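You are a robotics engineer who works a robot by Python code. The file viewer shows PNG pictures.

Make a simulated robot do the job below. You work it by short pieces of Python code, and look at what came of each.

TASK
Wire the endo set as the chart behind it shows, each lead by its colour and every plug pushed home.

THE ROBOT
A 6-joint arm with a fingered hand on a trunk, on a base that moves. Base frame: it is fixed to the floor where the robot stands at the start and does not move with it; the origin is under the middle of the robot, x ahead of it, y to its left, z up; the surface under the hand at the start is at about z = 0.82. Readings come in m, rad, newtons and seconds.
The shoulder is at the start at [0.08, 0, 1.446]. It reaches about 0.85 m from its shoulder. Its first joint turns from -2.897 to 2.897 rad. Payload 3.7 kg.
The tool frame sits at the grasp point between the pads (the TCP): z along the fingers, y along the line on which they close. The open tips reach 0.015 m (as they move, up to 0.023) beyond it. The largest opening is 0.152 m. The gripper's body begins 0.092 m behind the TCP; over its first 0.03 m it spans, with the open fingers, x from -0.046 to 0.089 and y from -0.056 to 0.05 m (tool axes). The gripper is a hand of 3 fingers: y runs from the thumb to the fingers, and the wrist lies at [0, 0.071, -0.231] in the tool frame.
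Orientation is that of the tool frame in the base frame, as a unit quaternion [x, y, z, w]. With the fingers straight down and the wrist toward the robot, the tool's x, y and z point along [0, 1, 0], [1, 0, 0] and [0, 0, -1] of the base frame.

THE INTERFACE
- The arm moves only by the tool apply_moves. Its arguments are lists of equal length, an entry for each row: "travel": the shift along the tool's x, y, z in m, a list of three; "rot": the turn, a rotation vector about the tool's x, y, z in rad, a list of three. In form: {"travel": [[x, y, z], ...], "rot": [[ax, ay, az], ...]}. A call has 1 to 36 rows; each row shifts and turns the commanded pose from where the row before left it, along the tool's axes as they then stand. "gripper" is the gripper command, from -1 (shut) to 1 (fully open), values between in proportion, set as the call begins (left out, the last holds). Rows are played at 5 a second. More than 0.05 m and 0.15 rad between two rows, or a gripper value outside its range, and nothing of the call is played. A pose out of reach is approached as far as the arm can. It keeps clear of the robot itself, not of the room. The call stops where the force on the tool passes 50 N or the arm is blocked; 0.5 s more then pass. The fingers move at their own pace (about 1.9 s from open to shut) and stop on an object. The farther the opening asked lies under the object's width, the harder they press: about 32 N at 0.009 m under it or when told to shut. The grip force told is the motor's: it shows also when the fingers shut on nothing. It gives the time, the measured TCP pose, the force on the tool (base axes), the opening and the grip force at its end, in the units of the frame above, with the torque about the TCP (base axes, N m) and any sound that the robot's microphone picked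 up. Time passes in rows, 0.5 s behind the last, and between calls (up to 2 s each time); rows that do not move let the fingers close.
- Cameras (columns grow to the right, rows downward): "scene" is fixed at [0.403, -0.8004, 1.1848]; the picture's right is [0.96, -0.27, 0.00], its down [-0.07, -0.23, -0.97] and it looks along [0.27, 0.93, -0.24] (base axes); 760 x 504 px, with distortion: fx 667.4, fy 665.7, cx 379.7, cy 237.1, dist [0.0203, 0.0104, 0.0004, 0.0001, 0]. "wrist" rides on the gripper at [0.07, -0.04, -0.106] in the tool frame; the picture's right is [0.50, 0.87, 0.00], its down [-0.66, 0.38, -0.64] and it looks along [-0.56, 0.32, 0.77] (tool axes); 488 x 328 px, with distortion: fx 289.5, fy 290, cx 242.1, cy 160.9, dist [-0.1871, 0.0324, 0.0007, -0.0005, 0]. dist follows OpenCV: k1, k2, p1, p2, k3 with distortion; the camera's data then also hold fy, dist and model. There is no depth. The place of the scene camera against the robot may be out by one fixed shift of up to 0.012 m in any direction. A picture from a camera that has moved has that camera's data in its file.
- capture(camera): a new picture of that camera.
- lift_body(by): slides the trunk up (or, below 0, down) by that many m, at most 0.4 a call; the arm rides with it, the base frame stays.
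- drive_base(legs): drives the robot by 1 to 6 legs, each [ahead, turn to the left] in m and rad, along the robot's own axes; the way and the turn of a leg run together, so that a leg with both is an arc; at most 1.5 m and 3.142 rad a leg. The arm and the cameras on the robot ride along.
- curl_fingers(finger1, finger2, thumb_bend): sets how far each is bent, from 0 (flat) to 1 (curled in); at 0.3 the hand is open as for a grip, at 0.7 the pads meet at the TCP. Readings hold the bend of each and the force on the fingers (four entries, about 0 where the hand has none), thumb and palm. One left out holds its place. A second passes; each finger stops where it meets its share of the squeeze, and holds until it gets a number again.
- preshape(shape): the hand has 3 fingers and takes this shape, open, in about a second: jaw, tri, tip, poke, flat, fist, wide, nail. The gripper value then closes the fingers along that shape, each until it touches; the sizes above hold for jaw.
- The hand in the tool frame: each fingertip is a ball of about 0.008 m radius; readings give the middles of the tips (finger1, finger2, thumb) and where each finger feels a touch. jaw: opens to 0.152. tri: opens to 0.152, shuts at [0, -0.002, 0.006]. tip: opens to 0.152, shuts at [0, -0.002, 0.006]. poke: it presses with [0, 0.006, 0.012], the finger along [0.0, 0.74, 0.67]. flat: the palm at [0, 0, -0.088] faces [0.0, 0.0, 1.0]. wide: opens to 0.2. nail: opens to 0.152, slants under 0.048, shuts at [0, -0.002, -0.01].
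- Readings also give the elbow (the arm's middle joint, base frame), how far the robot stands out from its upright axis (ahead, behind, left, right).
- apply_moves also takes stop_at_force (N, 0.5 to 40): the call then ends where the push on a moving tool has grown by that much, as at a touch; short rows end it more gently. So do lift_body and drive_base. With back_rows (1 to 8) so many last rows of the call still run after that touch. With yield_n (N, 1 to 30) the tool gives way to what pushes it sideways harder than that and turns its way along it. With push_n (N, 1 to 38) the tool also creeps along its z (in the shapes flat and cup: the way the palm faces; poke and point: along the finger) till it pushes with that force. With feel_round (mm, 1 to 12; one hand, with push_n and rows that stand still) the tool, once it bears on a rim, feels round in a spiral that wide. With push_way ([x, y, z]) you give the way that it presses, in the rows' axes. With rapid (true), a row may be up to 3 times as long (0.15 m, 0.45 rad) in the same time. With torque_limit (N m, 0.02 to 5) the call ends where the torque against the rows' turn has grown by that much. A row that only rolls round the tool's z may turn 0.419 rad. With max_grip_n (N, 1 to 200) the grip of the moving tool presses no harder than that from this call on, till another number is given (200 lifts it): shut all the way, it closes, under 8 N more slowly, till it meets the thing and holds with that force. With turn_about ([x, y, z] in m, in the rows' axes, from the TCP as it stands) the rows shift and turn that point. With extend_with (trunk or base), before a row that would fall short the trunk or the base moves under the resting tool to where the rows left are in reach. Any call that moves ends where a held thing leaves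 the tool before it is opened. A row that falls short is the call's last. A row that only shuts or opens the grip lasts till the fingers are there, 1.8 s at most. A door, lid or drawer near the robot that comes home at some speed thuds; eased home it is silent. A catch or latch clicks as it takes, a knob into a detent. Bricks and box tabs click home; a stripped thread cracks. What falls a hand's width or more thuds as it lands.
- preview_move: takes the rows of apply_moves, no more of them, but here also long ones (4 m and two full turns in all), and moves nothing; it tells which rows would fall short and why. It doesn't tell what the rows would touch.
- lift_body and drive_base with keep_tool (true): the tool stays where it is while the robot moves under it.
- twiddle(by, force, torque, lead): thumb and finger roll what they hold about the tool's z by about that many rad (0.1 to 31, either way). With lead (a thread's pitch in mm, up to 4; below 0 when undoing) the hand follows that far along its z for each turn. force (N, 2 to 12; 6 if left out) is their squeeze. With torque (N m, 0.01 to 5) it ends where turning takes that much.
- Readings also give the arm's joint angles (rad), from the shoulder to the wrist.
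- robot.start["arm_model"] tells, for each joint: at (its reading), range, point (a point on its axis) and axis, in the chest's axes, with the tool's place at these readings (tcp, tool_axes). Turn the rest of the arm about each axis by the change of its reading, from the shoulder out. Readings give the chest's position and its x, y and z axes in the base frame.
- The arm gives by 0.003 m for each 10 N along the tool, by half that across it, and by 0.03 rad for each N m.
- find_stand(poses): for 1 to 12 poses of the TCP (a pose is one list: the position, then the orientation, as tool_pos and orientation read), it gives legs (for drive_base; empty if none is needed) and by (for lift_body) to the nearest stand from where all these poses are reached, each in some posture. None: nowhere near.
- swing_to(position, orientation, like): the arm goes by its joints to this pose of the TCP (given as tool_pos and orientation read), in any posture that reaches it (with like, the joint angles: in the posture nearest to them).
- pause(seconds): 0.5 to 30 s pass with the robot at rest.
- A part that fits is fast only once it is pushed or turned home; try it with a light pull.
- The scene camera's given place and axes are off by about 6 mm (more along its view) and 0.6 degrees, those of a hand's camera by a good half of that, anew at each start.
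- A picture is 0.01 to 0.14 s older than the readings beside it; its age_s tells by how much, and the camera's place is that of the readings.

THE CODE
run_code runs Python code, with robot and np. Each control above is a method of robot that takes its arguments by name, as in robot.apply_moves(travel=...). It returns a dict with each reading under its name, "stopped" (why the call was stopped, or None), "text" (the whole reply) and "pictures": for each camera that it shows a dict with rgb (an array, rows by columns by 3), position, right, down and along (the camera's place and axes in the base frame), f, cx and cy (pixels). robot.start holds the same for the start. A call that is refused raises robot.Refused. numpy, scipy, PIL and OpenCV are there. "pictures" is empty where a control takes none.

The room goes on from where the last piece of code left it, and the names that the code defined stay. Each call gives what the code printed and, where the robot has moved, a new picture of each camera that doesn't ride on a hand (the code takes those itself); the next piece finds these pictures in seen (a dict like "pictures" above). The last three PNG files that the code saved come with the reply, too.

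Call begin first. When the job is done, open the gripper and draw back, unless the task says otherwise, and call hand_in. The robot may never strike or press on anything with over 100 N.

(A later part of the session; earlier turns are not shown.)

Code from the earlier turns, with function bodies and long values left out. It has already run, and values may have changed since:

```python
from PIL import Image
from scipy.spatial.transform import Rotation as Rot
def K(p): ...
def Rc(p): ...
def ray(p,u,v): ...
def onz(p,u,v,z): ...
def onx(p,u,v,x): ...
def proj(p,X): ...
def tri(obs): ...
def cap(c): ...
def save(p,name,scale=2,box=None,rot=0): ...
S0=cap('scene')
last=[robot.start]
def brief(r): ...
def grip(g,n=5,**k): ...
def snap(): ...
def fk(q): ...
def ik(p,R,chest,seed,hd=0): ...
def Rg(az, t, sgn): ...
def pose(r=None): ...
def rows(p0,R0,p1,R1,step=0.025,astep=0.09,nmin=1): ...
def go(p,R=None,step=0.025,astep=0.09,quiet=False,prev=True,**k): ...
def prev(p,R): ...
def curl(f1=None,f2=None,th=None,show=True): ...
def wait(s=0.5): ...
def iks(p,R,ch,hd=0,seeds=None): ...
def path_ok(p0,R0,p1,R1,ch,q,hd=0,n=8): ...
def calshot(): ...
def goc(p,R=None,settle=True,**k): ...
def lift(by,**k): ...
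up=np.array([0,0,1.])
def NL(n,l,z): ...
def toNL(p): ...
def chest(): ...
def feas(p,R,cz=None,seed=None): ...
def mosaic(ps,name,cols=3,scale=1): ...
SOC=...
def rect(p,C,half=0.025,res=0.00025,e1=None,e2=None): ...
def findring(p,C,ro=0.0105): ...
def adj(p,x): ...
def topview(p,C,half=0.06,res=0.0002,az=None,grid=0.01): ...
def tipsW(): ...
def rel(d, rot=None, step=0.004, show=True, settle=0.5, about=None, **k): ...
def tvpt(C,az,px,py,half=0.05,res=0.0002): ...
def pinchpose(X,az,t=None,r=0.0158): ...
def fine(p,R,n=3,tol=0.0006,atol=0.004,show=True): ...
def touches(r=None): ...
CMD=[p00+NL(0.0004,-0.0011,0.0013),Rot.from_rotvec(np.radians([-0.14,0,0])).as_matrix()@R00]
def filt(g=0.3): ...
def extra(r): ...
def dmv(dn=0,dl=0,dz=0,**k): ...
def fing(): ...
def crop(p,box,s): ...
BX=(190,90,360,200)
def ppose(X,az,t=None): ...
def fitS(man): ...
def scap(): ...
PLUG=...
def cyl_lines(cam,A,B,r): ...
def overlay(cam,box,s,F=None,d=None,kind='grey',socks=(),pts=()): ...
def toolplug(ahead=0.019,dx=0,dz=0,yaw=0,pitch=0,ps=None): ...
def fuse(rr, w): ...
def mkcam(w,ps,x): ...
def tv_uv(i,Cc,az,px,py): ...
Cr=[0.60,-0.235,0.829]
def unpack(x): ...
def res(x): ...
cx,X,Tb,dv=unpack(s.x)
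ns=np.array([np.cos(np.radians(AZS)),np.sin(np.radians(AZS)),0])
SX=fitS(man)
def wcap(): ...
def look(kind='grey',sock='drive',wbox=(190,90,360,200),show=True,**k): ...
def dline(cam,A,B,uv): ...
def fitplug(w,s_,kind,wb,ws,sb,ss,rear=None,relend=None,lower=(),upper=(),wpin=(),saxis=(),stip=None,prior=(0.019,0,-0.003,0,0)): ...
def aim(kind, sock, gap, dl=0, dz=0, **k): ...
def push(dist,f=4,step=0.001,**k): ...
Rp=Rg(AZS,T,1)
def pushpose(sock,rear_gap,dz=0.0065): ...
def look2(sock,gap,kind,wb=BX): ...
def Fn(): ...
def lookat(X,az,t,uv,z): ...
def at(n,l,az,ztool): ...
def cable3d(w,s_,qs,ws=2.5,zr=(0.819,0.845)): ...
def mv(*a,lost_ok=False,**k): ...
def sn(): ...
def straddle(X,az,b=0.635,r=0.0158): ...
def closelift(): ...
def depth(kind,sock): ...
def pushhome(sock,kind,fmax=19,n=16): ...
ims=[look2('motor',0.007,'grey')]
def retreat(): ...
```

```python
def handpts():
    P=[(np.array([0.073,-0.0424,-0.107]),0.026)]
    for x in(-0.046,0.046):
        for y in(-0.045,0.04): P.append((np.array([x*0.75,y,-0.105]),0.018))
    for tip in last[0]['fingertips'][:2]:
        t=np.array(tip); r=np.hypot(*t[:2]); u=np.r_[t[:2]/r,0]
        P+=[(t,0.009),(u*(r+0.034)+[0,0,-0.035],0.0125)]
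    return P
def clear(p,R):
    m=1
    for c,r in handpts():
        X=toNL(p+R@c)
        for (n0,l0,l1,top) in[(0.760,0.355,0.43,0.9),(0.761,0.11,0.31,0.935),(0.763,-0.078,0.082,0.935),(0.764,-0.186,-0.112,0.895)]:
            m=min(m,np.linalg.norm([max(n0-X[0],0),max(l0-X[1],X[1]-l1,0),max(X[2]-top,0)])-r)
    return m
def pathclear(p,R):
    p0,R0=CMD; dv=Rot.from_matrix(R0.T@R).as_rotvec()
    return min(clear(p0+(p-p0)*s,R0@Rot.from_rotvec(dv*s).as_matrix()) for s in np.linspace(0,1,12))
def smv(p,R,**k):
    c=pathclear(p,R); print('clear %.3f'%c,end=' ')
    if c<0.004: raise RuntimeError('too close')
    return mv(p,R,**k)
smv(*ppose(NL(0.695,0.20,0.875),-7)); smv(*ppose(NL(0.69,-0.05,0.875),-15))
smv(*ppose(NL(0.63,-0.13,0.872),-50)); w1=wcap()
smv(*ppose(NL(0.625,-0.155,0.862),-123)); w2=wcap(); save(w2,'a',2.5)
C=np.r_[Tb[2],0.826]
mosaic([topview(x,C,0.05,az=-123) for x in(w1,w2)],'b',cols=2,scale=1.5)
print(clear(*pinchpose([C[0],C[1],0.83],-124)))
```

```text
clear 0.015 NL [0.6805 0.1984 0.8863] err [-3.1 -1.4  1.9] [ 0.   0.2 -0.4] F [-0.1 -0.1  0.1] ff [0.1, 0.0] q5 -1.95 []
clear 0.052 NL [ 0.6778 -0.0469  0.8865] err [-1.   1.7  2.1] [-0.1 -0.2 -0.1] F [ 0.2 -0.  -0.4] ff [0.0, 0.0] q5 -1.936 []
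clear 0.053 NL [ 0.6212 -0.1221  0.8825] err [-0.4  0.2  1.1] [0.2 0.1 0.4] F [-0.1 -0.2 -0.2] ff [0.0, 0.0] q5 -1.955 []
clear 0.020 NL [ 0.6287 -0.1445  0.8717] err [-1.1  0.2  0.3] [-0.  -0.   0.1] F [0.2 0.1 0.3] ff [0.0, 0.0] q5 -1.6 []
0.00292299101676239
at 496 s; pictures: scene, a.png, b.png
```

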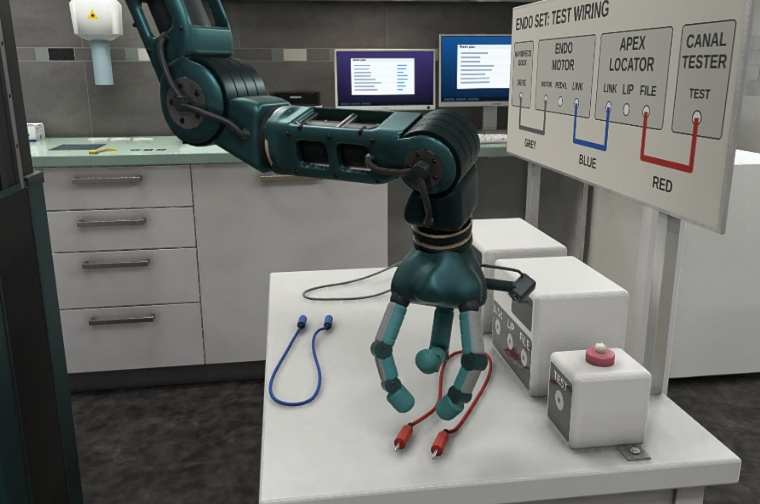

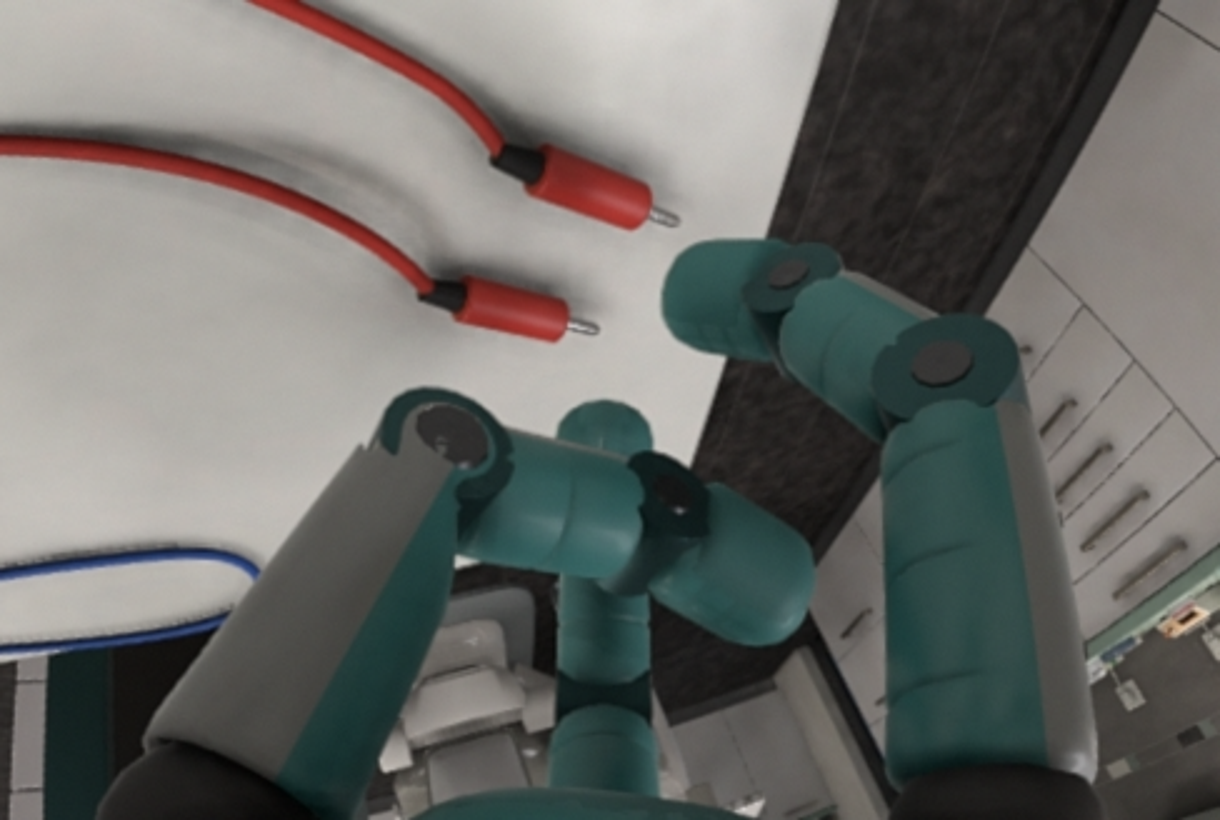

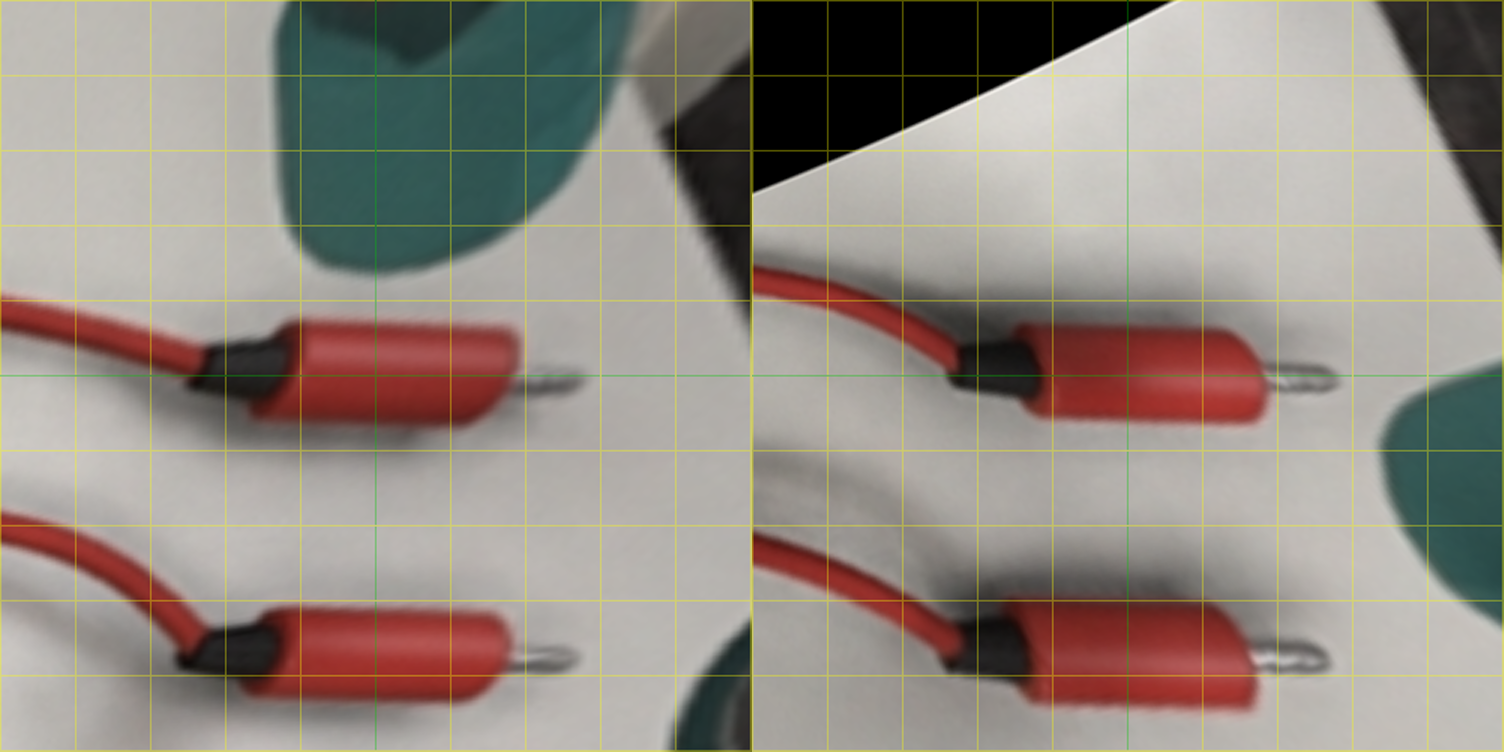

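```python
for k in('red','blue'): PLUG[k].update(L=0.030,l=0.012,R=0.006,r=0.00175,rel=0.010)
_hp=handpts
def handpts():
    P=_hp(); P[0]=(P[0][0],0.021); return P
X=tvpt(C,-123,(275+80)/1.5,373/1.5); print(toNL(X))
p,R=pinchpose([X[0],X[1],0.83],-124.6); print(clear(p,R),toNL(p+R@handpts()[0][0]))
print(toNL(onx(adj(S0,SX),420+552/5,150+1000/5,0.748)))
p,R=pinchpose([X[0],X[1],0.862],-124.6); smv(p,R,stop_at_force=4,step=0.004)
def straddle(X,az,b=0.635,r=0.0158):
    curl(b,b,show=False)
    p,R=pinchpose([X[0],X[1],0.852],az,r=r)
    for dz in(0,0.005,0.009):
        r_=mv(p-up*dz,R,step=0.004,stop_at_force=3)
        if r_['stopped']: raise RuntimeError('touched early')
    r_=mv(p-up*0.026,R,step=0.001,stop_at_force=2); print(toNL(tipsW()[0]),toNL(tipsW()[1]))
    return wcap()
w0=straddle(X,-124.6,b=0.638,r=0.015); save(w0,'a',6,BX)
```

```text
[ 0.6408 -0.1536  0.826 ]
0.006853178032737793 [ 0.7462 -0.1074  0.9159]
[ 0.7636 -0.0671  0.8765]
clear 0.015 NL [ 0.6441 -0.1453  0.8645] err [-1.  -0.3 -0.1] [-0.   0.1  0.3] F [-0.2 -0.2 -0. ] ff [0.0, 0.1] q5 -1.538 []
NL [ 0.646  -0.1466  0.8553] err [ 1.  -1.2  0.5] [-0.   0.1  0.3] F [ 0.3  0.1 -0.1] ff [0.0, 0.0] q5 -1.496 []
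NL [ 0.6448 -0.1457  0.8482] err [-0.1 -0.3 -1.6] [-0.   0.1  0.3] F [0.  0.  0.3] ff [0.0, 0.0] q5 -1.471 []
NL [ 0.6448 -0.1457  0.8464] err [-0.1 -0.3  0.6] [-0.1  0.1 -0.3] F [0.2 0.1 0.6] ff [0.1, 0.0] q5 -1.456 []
NL [ 0.647  -0.145   0.8325] err [2.  0.4 3.7] [-0.1  0.1 -0.3] F [0.2 0.4 0.2] ff [0.2, 0.1] q5 -1.391 ["stopped in row 16: the force on the tool changed by as much as was asked; the commanded pose now lies on the row's line, as far along as the tool got"]
[ 0.6578 -0.1646  0.8308] [ 0.6246 -0.1474  0.8317]
at 507 s; pictures: scene, a.png
```

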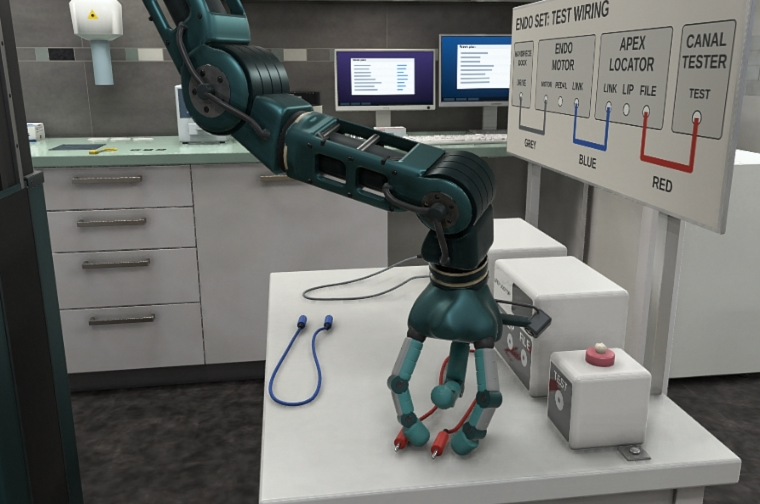

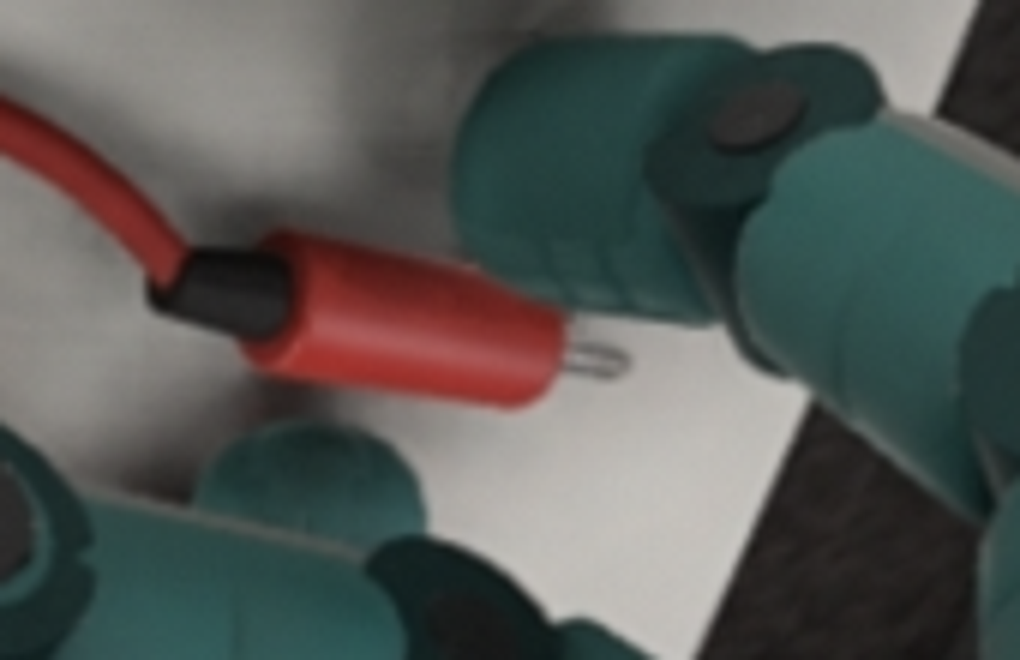

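```python
wa,wb=closelift()
s_=scap()
mosaic([crop(wa,BX,4),crop(wb,BX,4),crop(s_,(375,380,511,468),5)],'c',cols=2)
```

```text
curl [0.64, 0.7, 1.0] [[0.015, 0.0077, 0.0114], [-0.0084, 0.0037, 0.0065], [0.0007, 0.0294, -0.0399]] [16.3, 7.3, 0.1, 0.0, 0.1, 0.0] F [1.1, -0.9, 9.5] None
tips [[0.015, 0.0077, 0.0114], [-0.0068, 0.0033, 0.0072]] ['touch: [[0.0122, 0.0046, 0.0161], [-0.0031, 0.0062, 0.0134], -]'] ff [14.3, 8.7, 0.1] bend [0.64, 0.7, 1.0]
NL [ 0.6454 -0.1443  0.8394] err [ 0.4  1.1 -0. ] [-0.  -0.  -0.3] F [ 0.2 -0.2  0. ] ff [6.1, 6.9] q5 -1.424 ['touch: [[0.0083, 0.0058, 0.0124], [-0.002, 0.0061, 0.0141], -]']
NL [ 0.6439 -0.1454  0.8586] err [-1.  -0.  -0.8] [-0.  -0.  -0.3] F [ 0.   0.4 -0.1] ff [6.0, 6.7] q5 -1.508 ['touch: [[0.0081, 0.0057, 0.0127], [-0.003, 0.0064, 0.0143], -]']
tips [[0.015, 0.0077, 0.0114], [-0.0068, 0.0033, 0.0072]] ['touch: [[0.0073, 0.0058, 0.0129], [-0.0029, 0.0057, 0.0143], -]'] ff [6.0, 6.7, 0.0] bend [0.64, 0.7, 1.0]
at 515 s; pictures: scene, c.png
```

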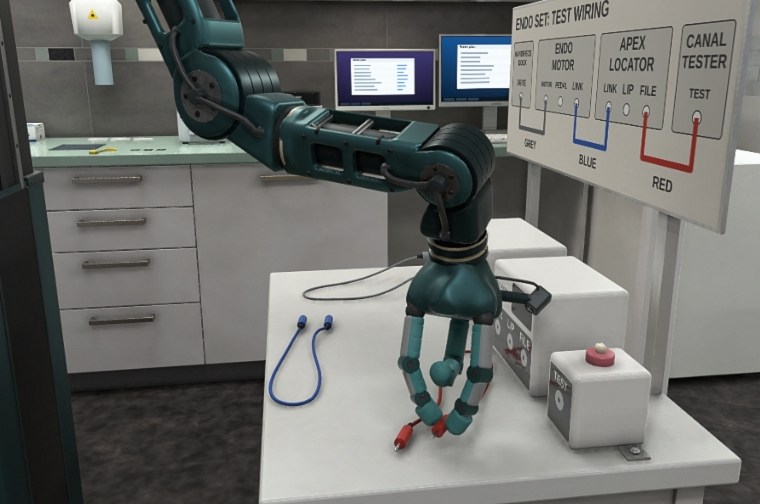

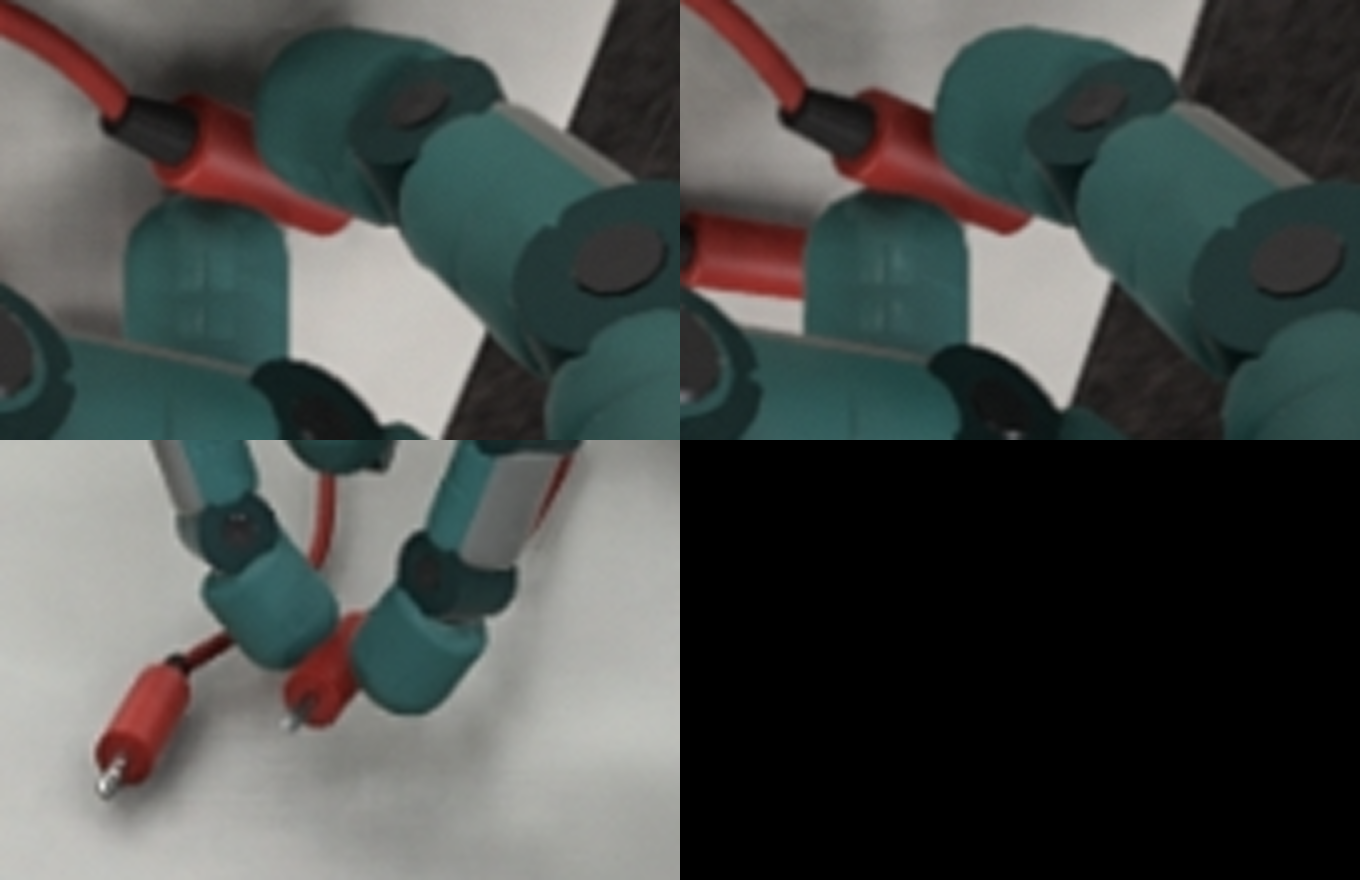

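```python
ims=[]
def sn2(): return [crop(wcap(),BX,4)[:440,:680],crop(scap(),(255,290,595,510-0),2)[:440] if False else np.pad(crop(scap(),(255,290,595,504),2),((0,12),(0,0),(0,0)))]
smv(*ppose(NL(0.625,-0.145,0.87),-95),step=0.006,astep=0.05)
smv(*ppose(NL(0.625,-0.13,0.875),-50),step=0.006,astep=0.05); fing(); ims+=sn2()
smv(*ppose(NL(0.65,-0.09,0.875),-10),step=0.006,astep=0.05); fing(); ims+=sn2()
mosaic(ims,'a',cols=2)
```

```text
clear 0.012 NL [ 0.6232 -0.1323  0.878 ] err [-1.3  1.3 -1.4] [ 0.2 -0.1 -0.5] F [-0.1 -0.1  0.1] ff [6.0, 6.6] q5 -1.794 ['touch: [[0.008, 0.0071, 0.0136], [-0.0032, 0.0064, 0.0142], -]']
clear 0.054 NL [ 0.6181 -0.1221  0.8844] err [ 1.5  0.2 -0. ] [-0.4  0.1 -0.1] F [ 0.2  0.1 -0.1] ff [6.1, 6.4] q5 -1.963 ['touch: [[0.0079, 0.0069, 0.0128], [-0.0024, 0.0061, 0.0141], -]']
tips [[0.015, 0.0077, 0.0114], [-0.0068, 0.0033, 0.0072]] ['touch: [[0.0083, 0.0067, 0.0132], [-0.0022, 0.0062, 0.0146], -]'] ff [6.1, 6.4, 0.1] bend [0.64, 0.7, 1.0]
clear 0.097 NL [ 0.6393 -0.0893  0.8847] err [0.7 0.2 0.3] [-0.1 -0.  -0.2] F [ 0.1 -0.2  0.1] ff [5.9, 6.5] q5 -1.92 ['touch: [[0.0084, 0.0067, 0.0132], [-0.0032, 0.0053, 0.0142], -]']
tips [[0.015, 0.0077, 0.0114], [-0.0068, 0.0033, 0.0072]] ['touch: [[0.0073, 0.0072, 0.0131], [-0.0028, 0.0062, 0.0141], -]'] ff [5.9, 6.5, 0.0] bend [0.64, 0.7, 1.0]
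at 526 s; pictures: scene, a.png
```

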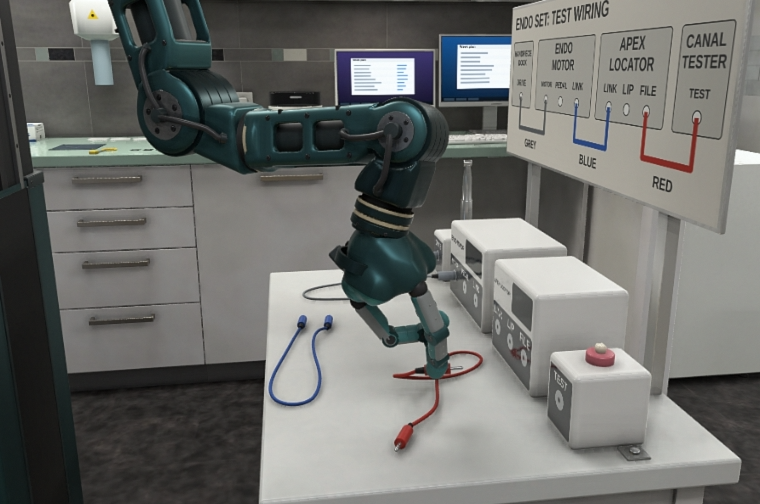

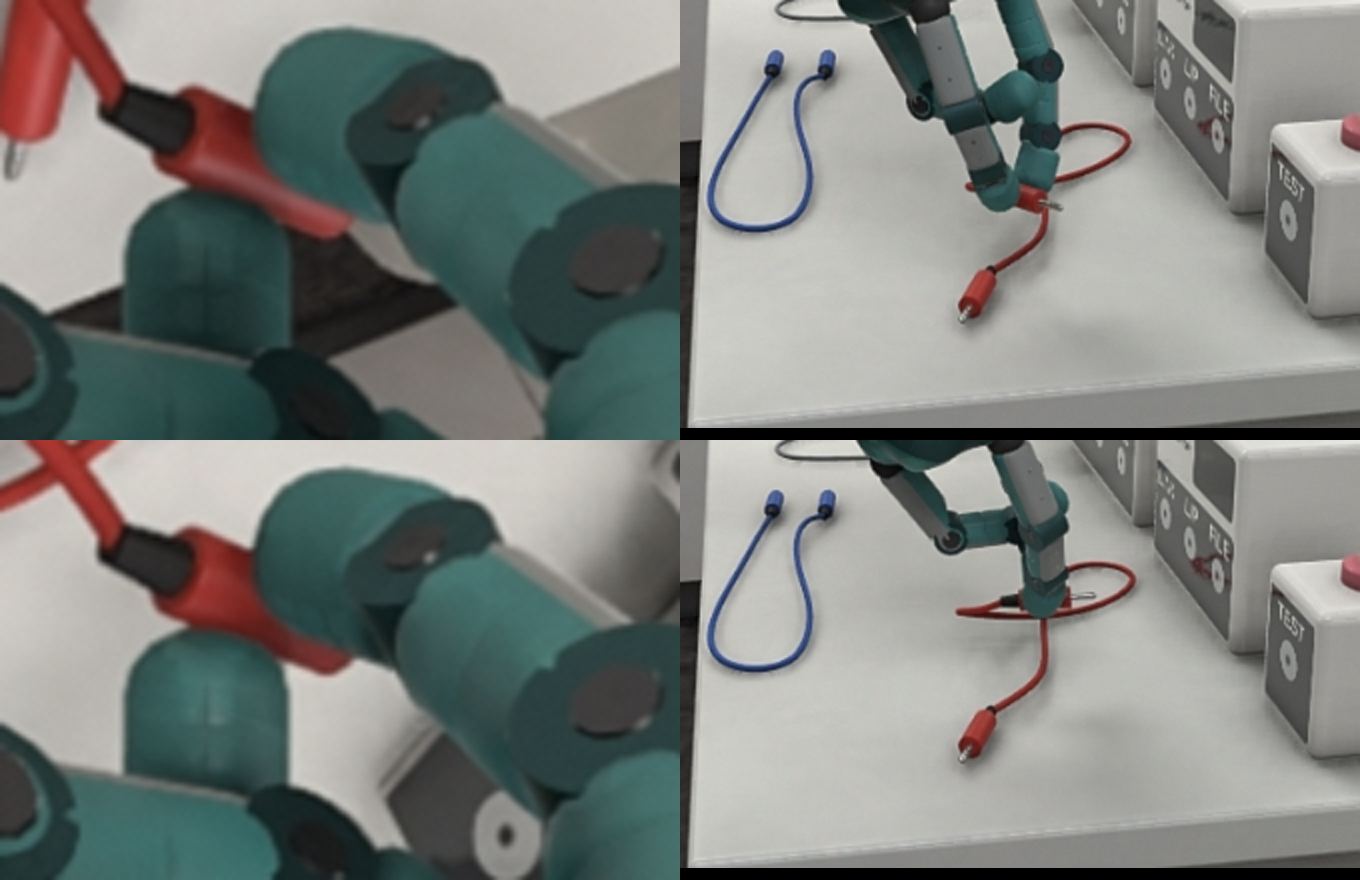

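```python
HP=dict(ahead=0.019,dx=0.002,dz=-0.005,yaw=-8,pitch=0)
p,R=aim('red','file',0.04); smv(p,R,step=0.005,astep=0.04)
p,R=aim('red','file',0.015); smv(p,R,step=0.005); mv(p,R); fing()
def look(kind='grey',sock='drive',wbox=(190,90,360,200),show=True,**k):
    w=wcap(); s_=scap(); F,d=toolplug(ps=w['tool'],**k)
    u,v=proj(s_,F)[0]; sb=(int(u)-50,int(v)-28,int(u)+50,int(v)+28)
    if show:
        Image.fromarray(overlay(w,wbox,8,F,d,kind,socks=[SOC[sock]])).save('a.png')
        Image.fromarray(overlay(s_,sb,14,F,d,kind,socks=[SOC[sock]])).save('b.png')
    print('tool',toNL(w['tool'][0]),'cmd',toNL(CMD[0]),'tip-socket mm',np.round(toNL(F+d*PLUG[kind]['l']-SOC[sock])*1e3,1),'dir',toNL(d),'sbox',sb)
    s_['box']=sb
    return w,s_
wD,sD=look('red','file',**HP)
```

```text
clear 0.061 NL [ 0.6829 -0.05    0.8724] err [ 1.5  1.  -0.4] [ 0.2  0.1 -0.3] F [ 0.2  0.4 -0.1] ff [6.0, 6.6] q5 -1.845 ['touch: [[0.0084, 0.0072, 0.0131], [-0.0032, 0.0058, 0.0138], -]']
clear 0.036 NL [ 0.7073 -0.0489  0.8725] err [ 0.9  1.9 -0.3] [ 0.  -0.2 -0. ] F [-0.2 -0.2 -0.2] ff [5.9, 6.5] q5 -1.81 ['touch: [[0.0077, 0.0065, 0.0133], [-0.0034, 0.0064, 0.014], -]']
NL [ 0.7057 -0.0518  0.8737] err [-0.7 -1.   0.9] [ 0.  -0.2 -0. ] F [-0.1  0.1 -0.2] ff [6.0, 6.7] q5 -1.812 ['touch: [[0.0075, 0.0075, 0.0136], [-0.0029, 0.0056, 0.0143], -]']
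tips [[0.015, 0.0077, 0.0114], [-0.0068, 0.0033, 0.0072]] ['touch: [[0.0082, 0.0065, 0.0127], [-0.0031, 0.0052, 0.0136], -]'] ff [6.0, 6.7, 0.0] bend [0.64, 0.7, 1.0]
tool [ 0.7059 -0.0517  0.8735] cmd [ 0.7062 -0.051   0.8731] tip-socket mm [-15.4  -1.    0.8] dir [1.     0.0077 0.0029] sbox (450, 330, 550, 386)
at 532 s; pictures: scene, a.png, b.png
```

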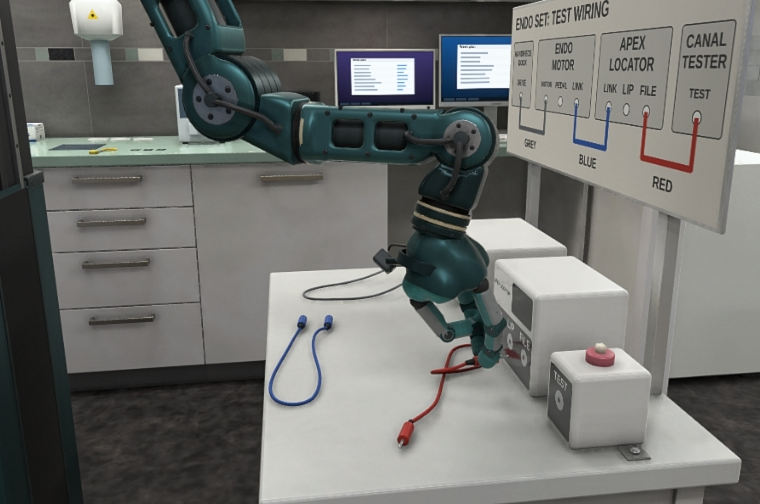

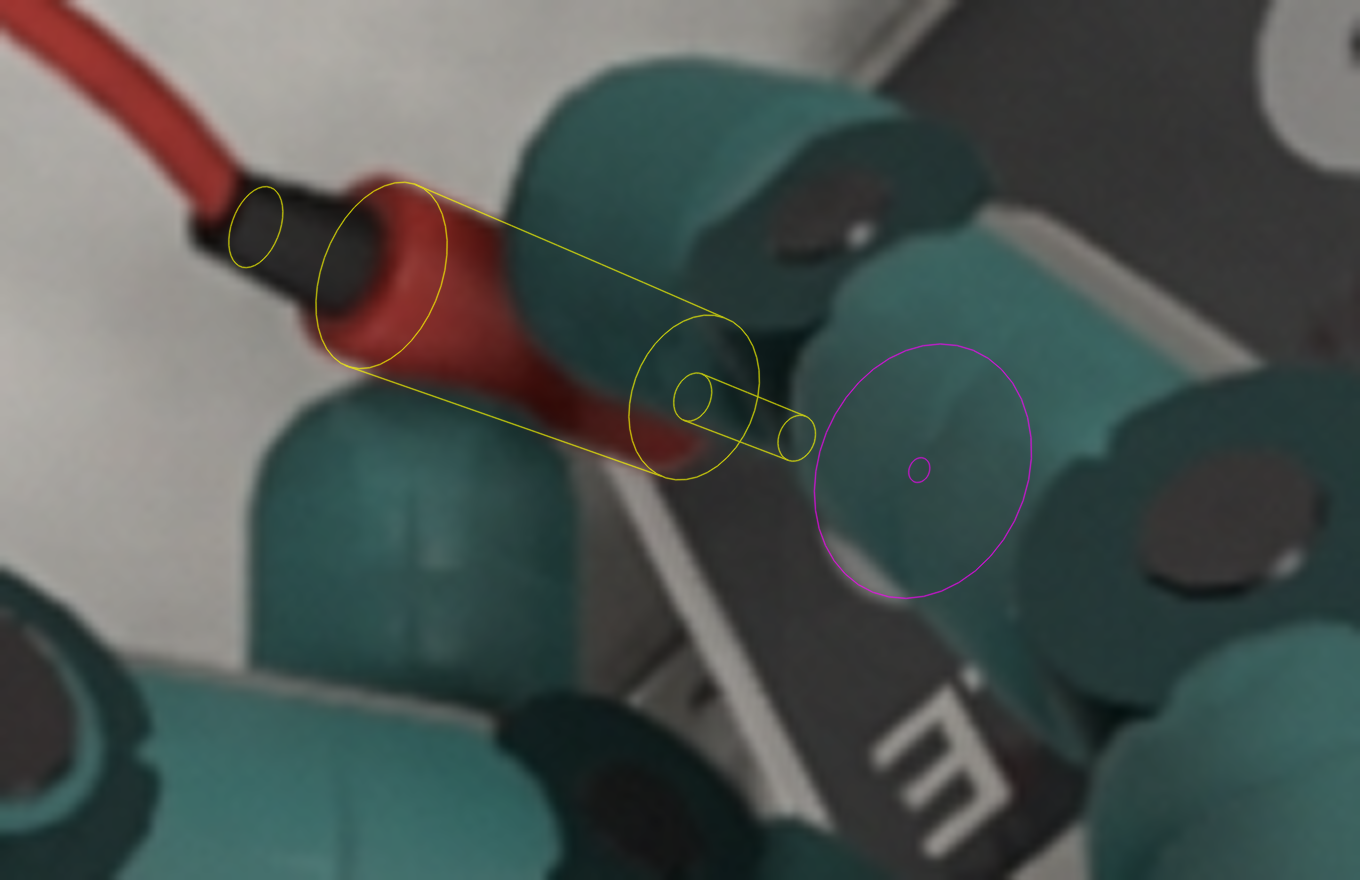

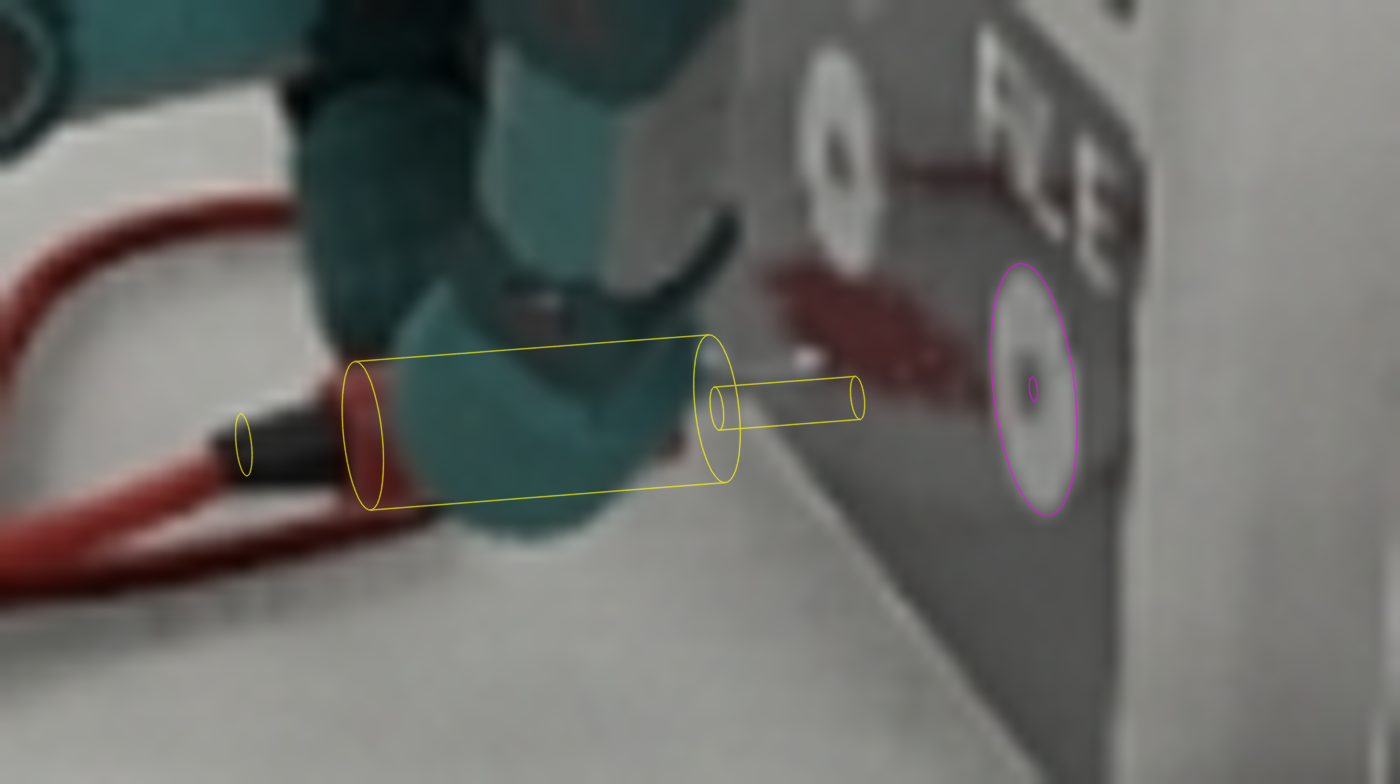

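```python
p,R=aim('red','file',0.055); smv(p,R,step=0.005); mv(p,R); fing()
wD,sD=look('red','file',show=False,**HP)
Image.fromarray(crop(wD,BX,8)).save('a.png'); Image.fromarray(crop(sD,sD['box'],14)).save('b.png')
```

```text
clear 0.036 NL [ 0.6666 -0.0522  0.8718] err [ 0.2 -1.1 -1. ] [ 0.  -0.2 -0. ] F [ 0.   0.  -0.6] ff [5.9, 6.5] q5 -1.852 ['touch: [[0.008, 0.0071, 0.013], [-0.0039, 0.0059, 0.0155], -]']
NL [ 0.6667 -0.0523  0.8719] err [ 0.3 -1.2 -0.9] [ 0.  -0.2 -0. ] F [-0.   0.  -0.4] ff [6.1, 6.5] q5 -1.852 ['touch: [[0.0077, 0.0063, 0.0129], [-0.0027, 0.0062, 0.0154], -]']
tips [[0.0131, 0.008, 0.0114], [-0.0068, 0.0033, 0.0072]] ['touch: [[0.0076, 0.0064, 0.0123], [-0.0027, 0.0057, 0.0152], -]'] ff [6.1, 6.5, 0.1] bend [0.64, 0.7, 1.0]
tool [ 0.6672 -0.052   0.8714] cmd [ 0.6665 -0.0514  0.8726] tip-socket mm [-54.2  -1.4  -1.3] dir [1.     0.0079 0.0028] sbox (417, 334, 517, 390)
at 535 s; pictures: scene, a.png, b.png
```

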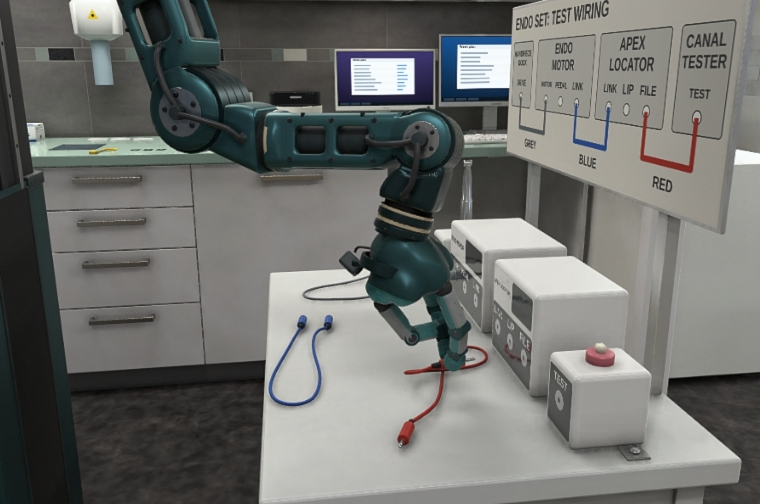

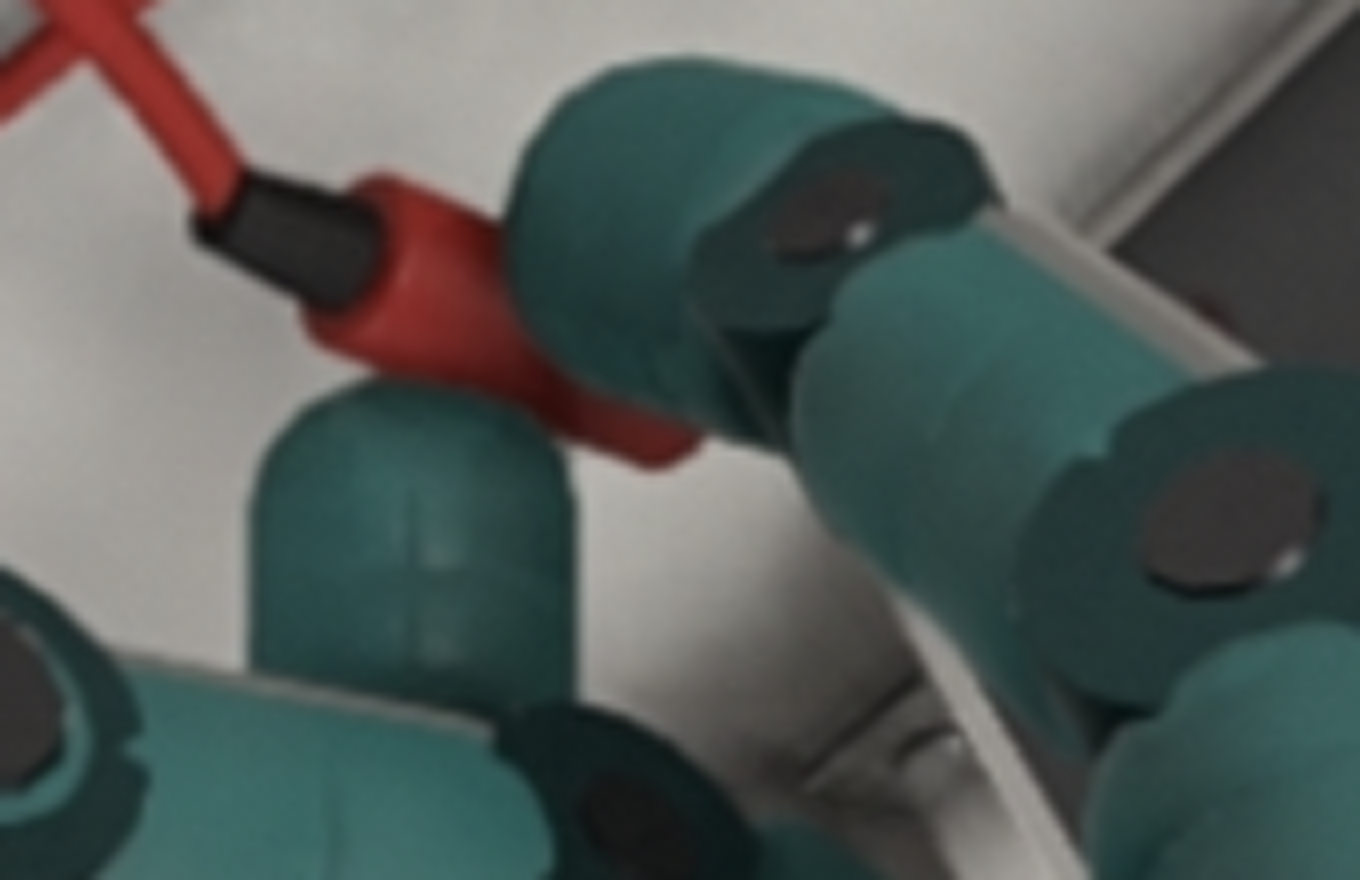

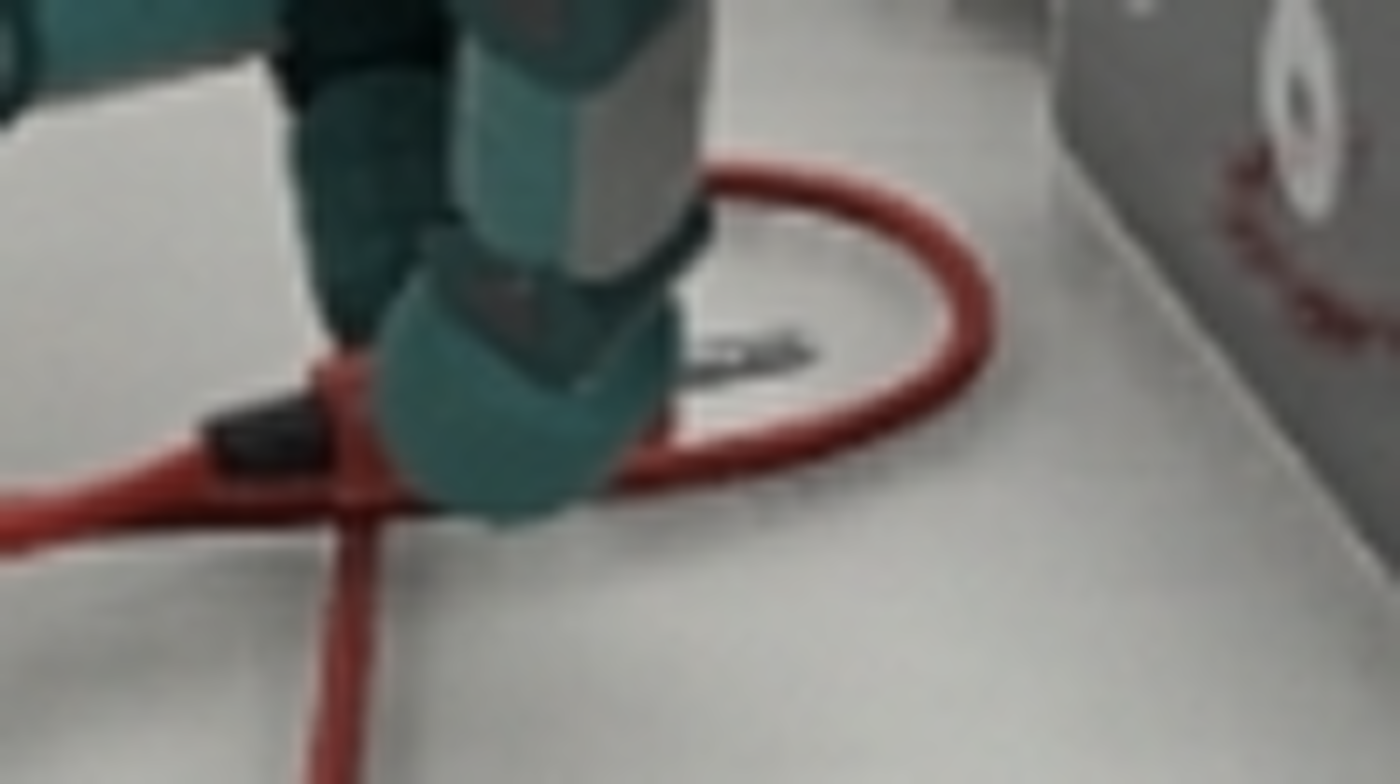

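```python
HP=fitplug(wD,sD,'red',BX,8,sD['box'][:2],14,rear=(355,262),relend=(220,205),lower=[(330,349),(590,447),(640,465)],upper=[(400,177),(495,219)],saxis=[(265,440),(340,431),(700,368),(800,351)],stip=818,prior=(0.017,0.002,-0.004,-6,3))
F,d=toolplug(ps=wD['tool'],**HP)
a=overlay(wD,BX,5,F,d,'red'); b=overlay(sD,sD['box'],8.5,F,d,'red')
Image.fromarray(np.vstack([a,b])).save('c.png')
p,R=aim('red','file',0.03); smv(p,R,step=0.005,astep=0.03)
p,R=aim('red','file',0.006); smv(p,R,step=0.004); mv(p,R); fing()
wD,sD=look('red','file',**HP)
```

```text
fit [ 0.0161  0.0031 -0.0034 -5.9009  4.5707 -0.0003] sd [0.0003 0.0001 0.0001 0.451  0.4076 0.0001] res [ 0.1 -0.5 -0.2 -0.4  0.  -0.2 -0.   0.1 -0.5  0.5 -0.1 -0.1  0.4 -0.2  1.1  0.2  0.   0.3 -1. ]
clear 0.045 NL [ 0.6949 -0.0523  0.8731] err [-0.2 -0.7  1. ] [ 0.3  0.2 -0. ] F [-0.2 -0.3 -0.2] ff [5.9, 6.5] q5 -1.88 ['touch: [[0.0084, 0.0065, 0.0129], [-0.0027, 0.0057, 0.0151], -]']
clear 0.022 NL [ 0.7197 -0.051   0.8713] err [ 0.6  0.4 -0.8] [ 0.3  0.2 -0. ] F [ 0.3 -0.  -0.2] ff [6.0, 6.6] q5 -1.831 ['touch: [[0.0075, 0.007, 0.0131], [-0.0038, 0.0063, 0.0146], -]']
NL [ 0.7198 -0.0534  0.8719] err [ 0.7 -2.  -0.2] [-0.1 -0.1  0. ] F [ 0.1  0.1 -0.1] ff [5.9, 6.6] q5 -1.831 ['touch: [[0.0078, 0.0074, 0.0125], [-0.0023, 0.0055, 0.015], -]']
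tips [[0.0131, 0.008, 0.0114], [-0.0068, 0.0033, 0.0072]] ['touch: [[0.0077, 0.007, 0.013], [-0.0031, 0.0061, 0.015], -]'] ff [5.9, 6.6, 0.0] bend [0.64, 0.7, 1.0]
tool [ 0.72   -0.0523  0.8722] cmd [ 0.7192 -0.0519  0.872 ] tip-socket mm [-5.1 -1.   0.2] dir [1.     0.0091 0.0022] sbox (459, 330, 559, 386)
at 541 s; pictures: scene, c.png, a.png, b.png
```

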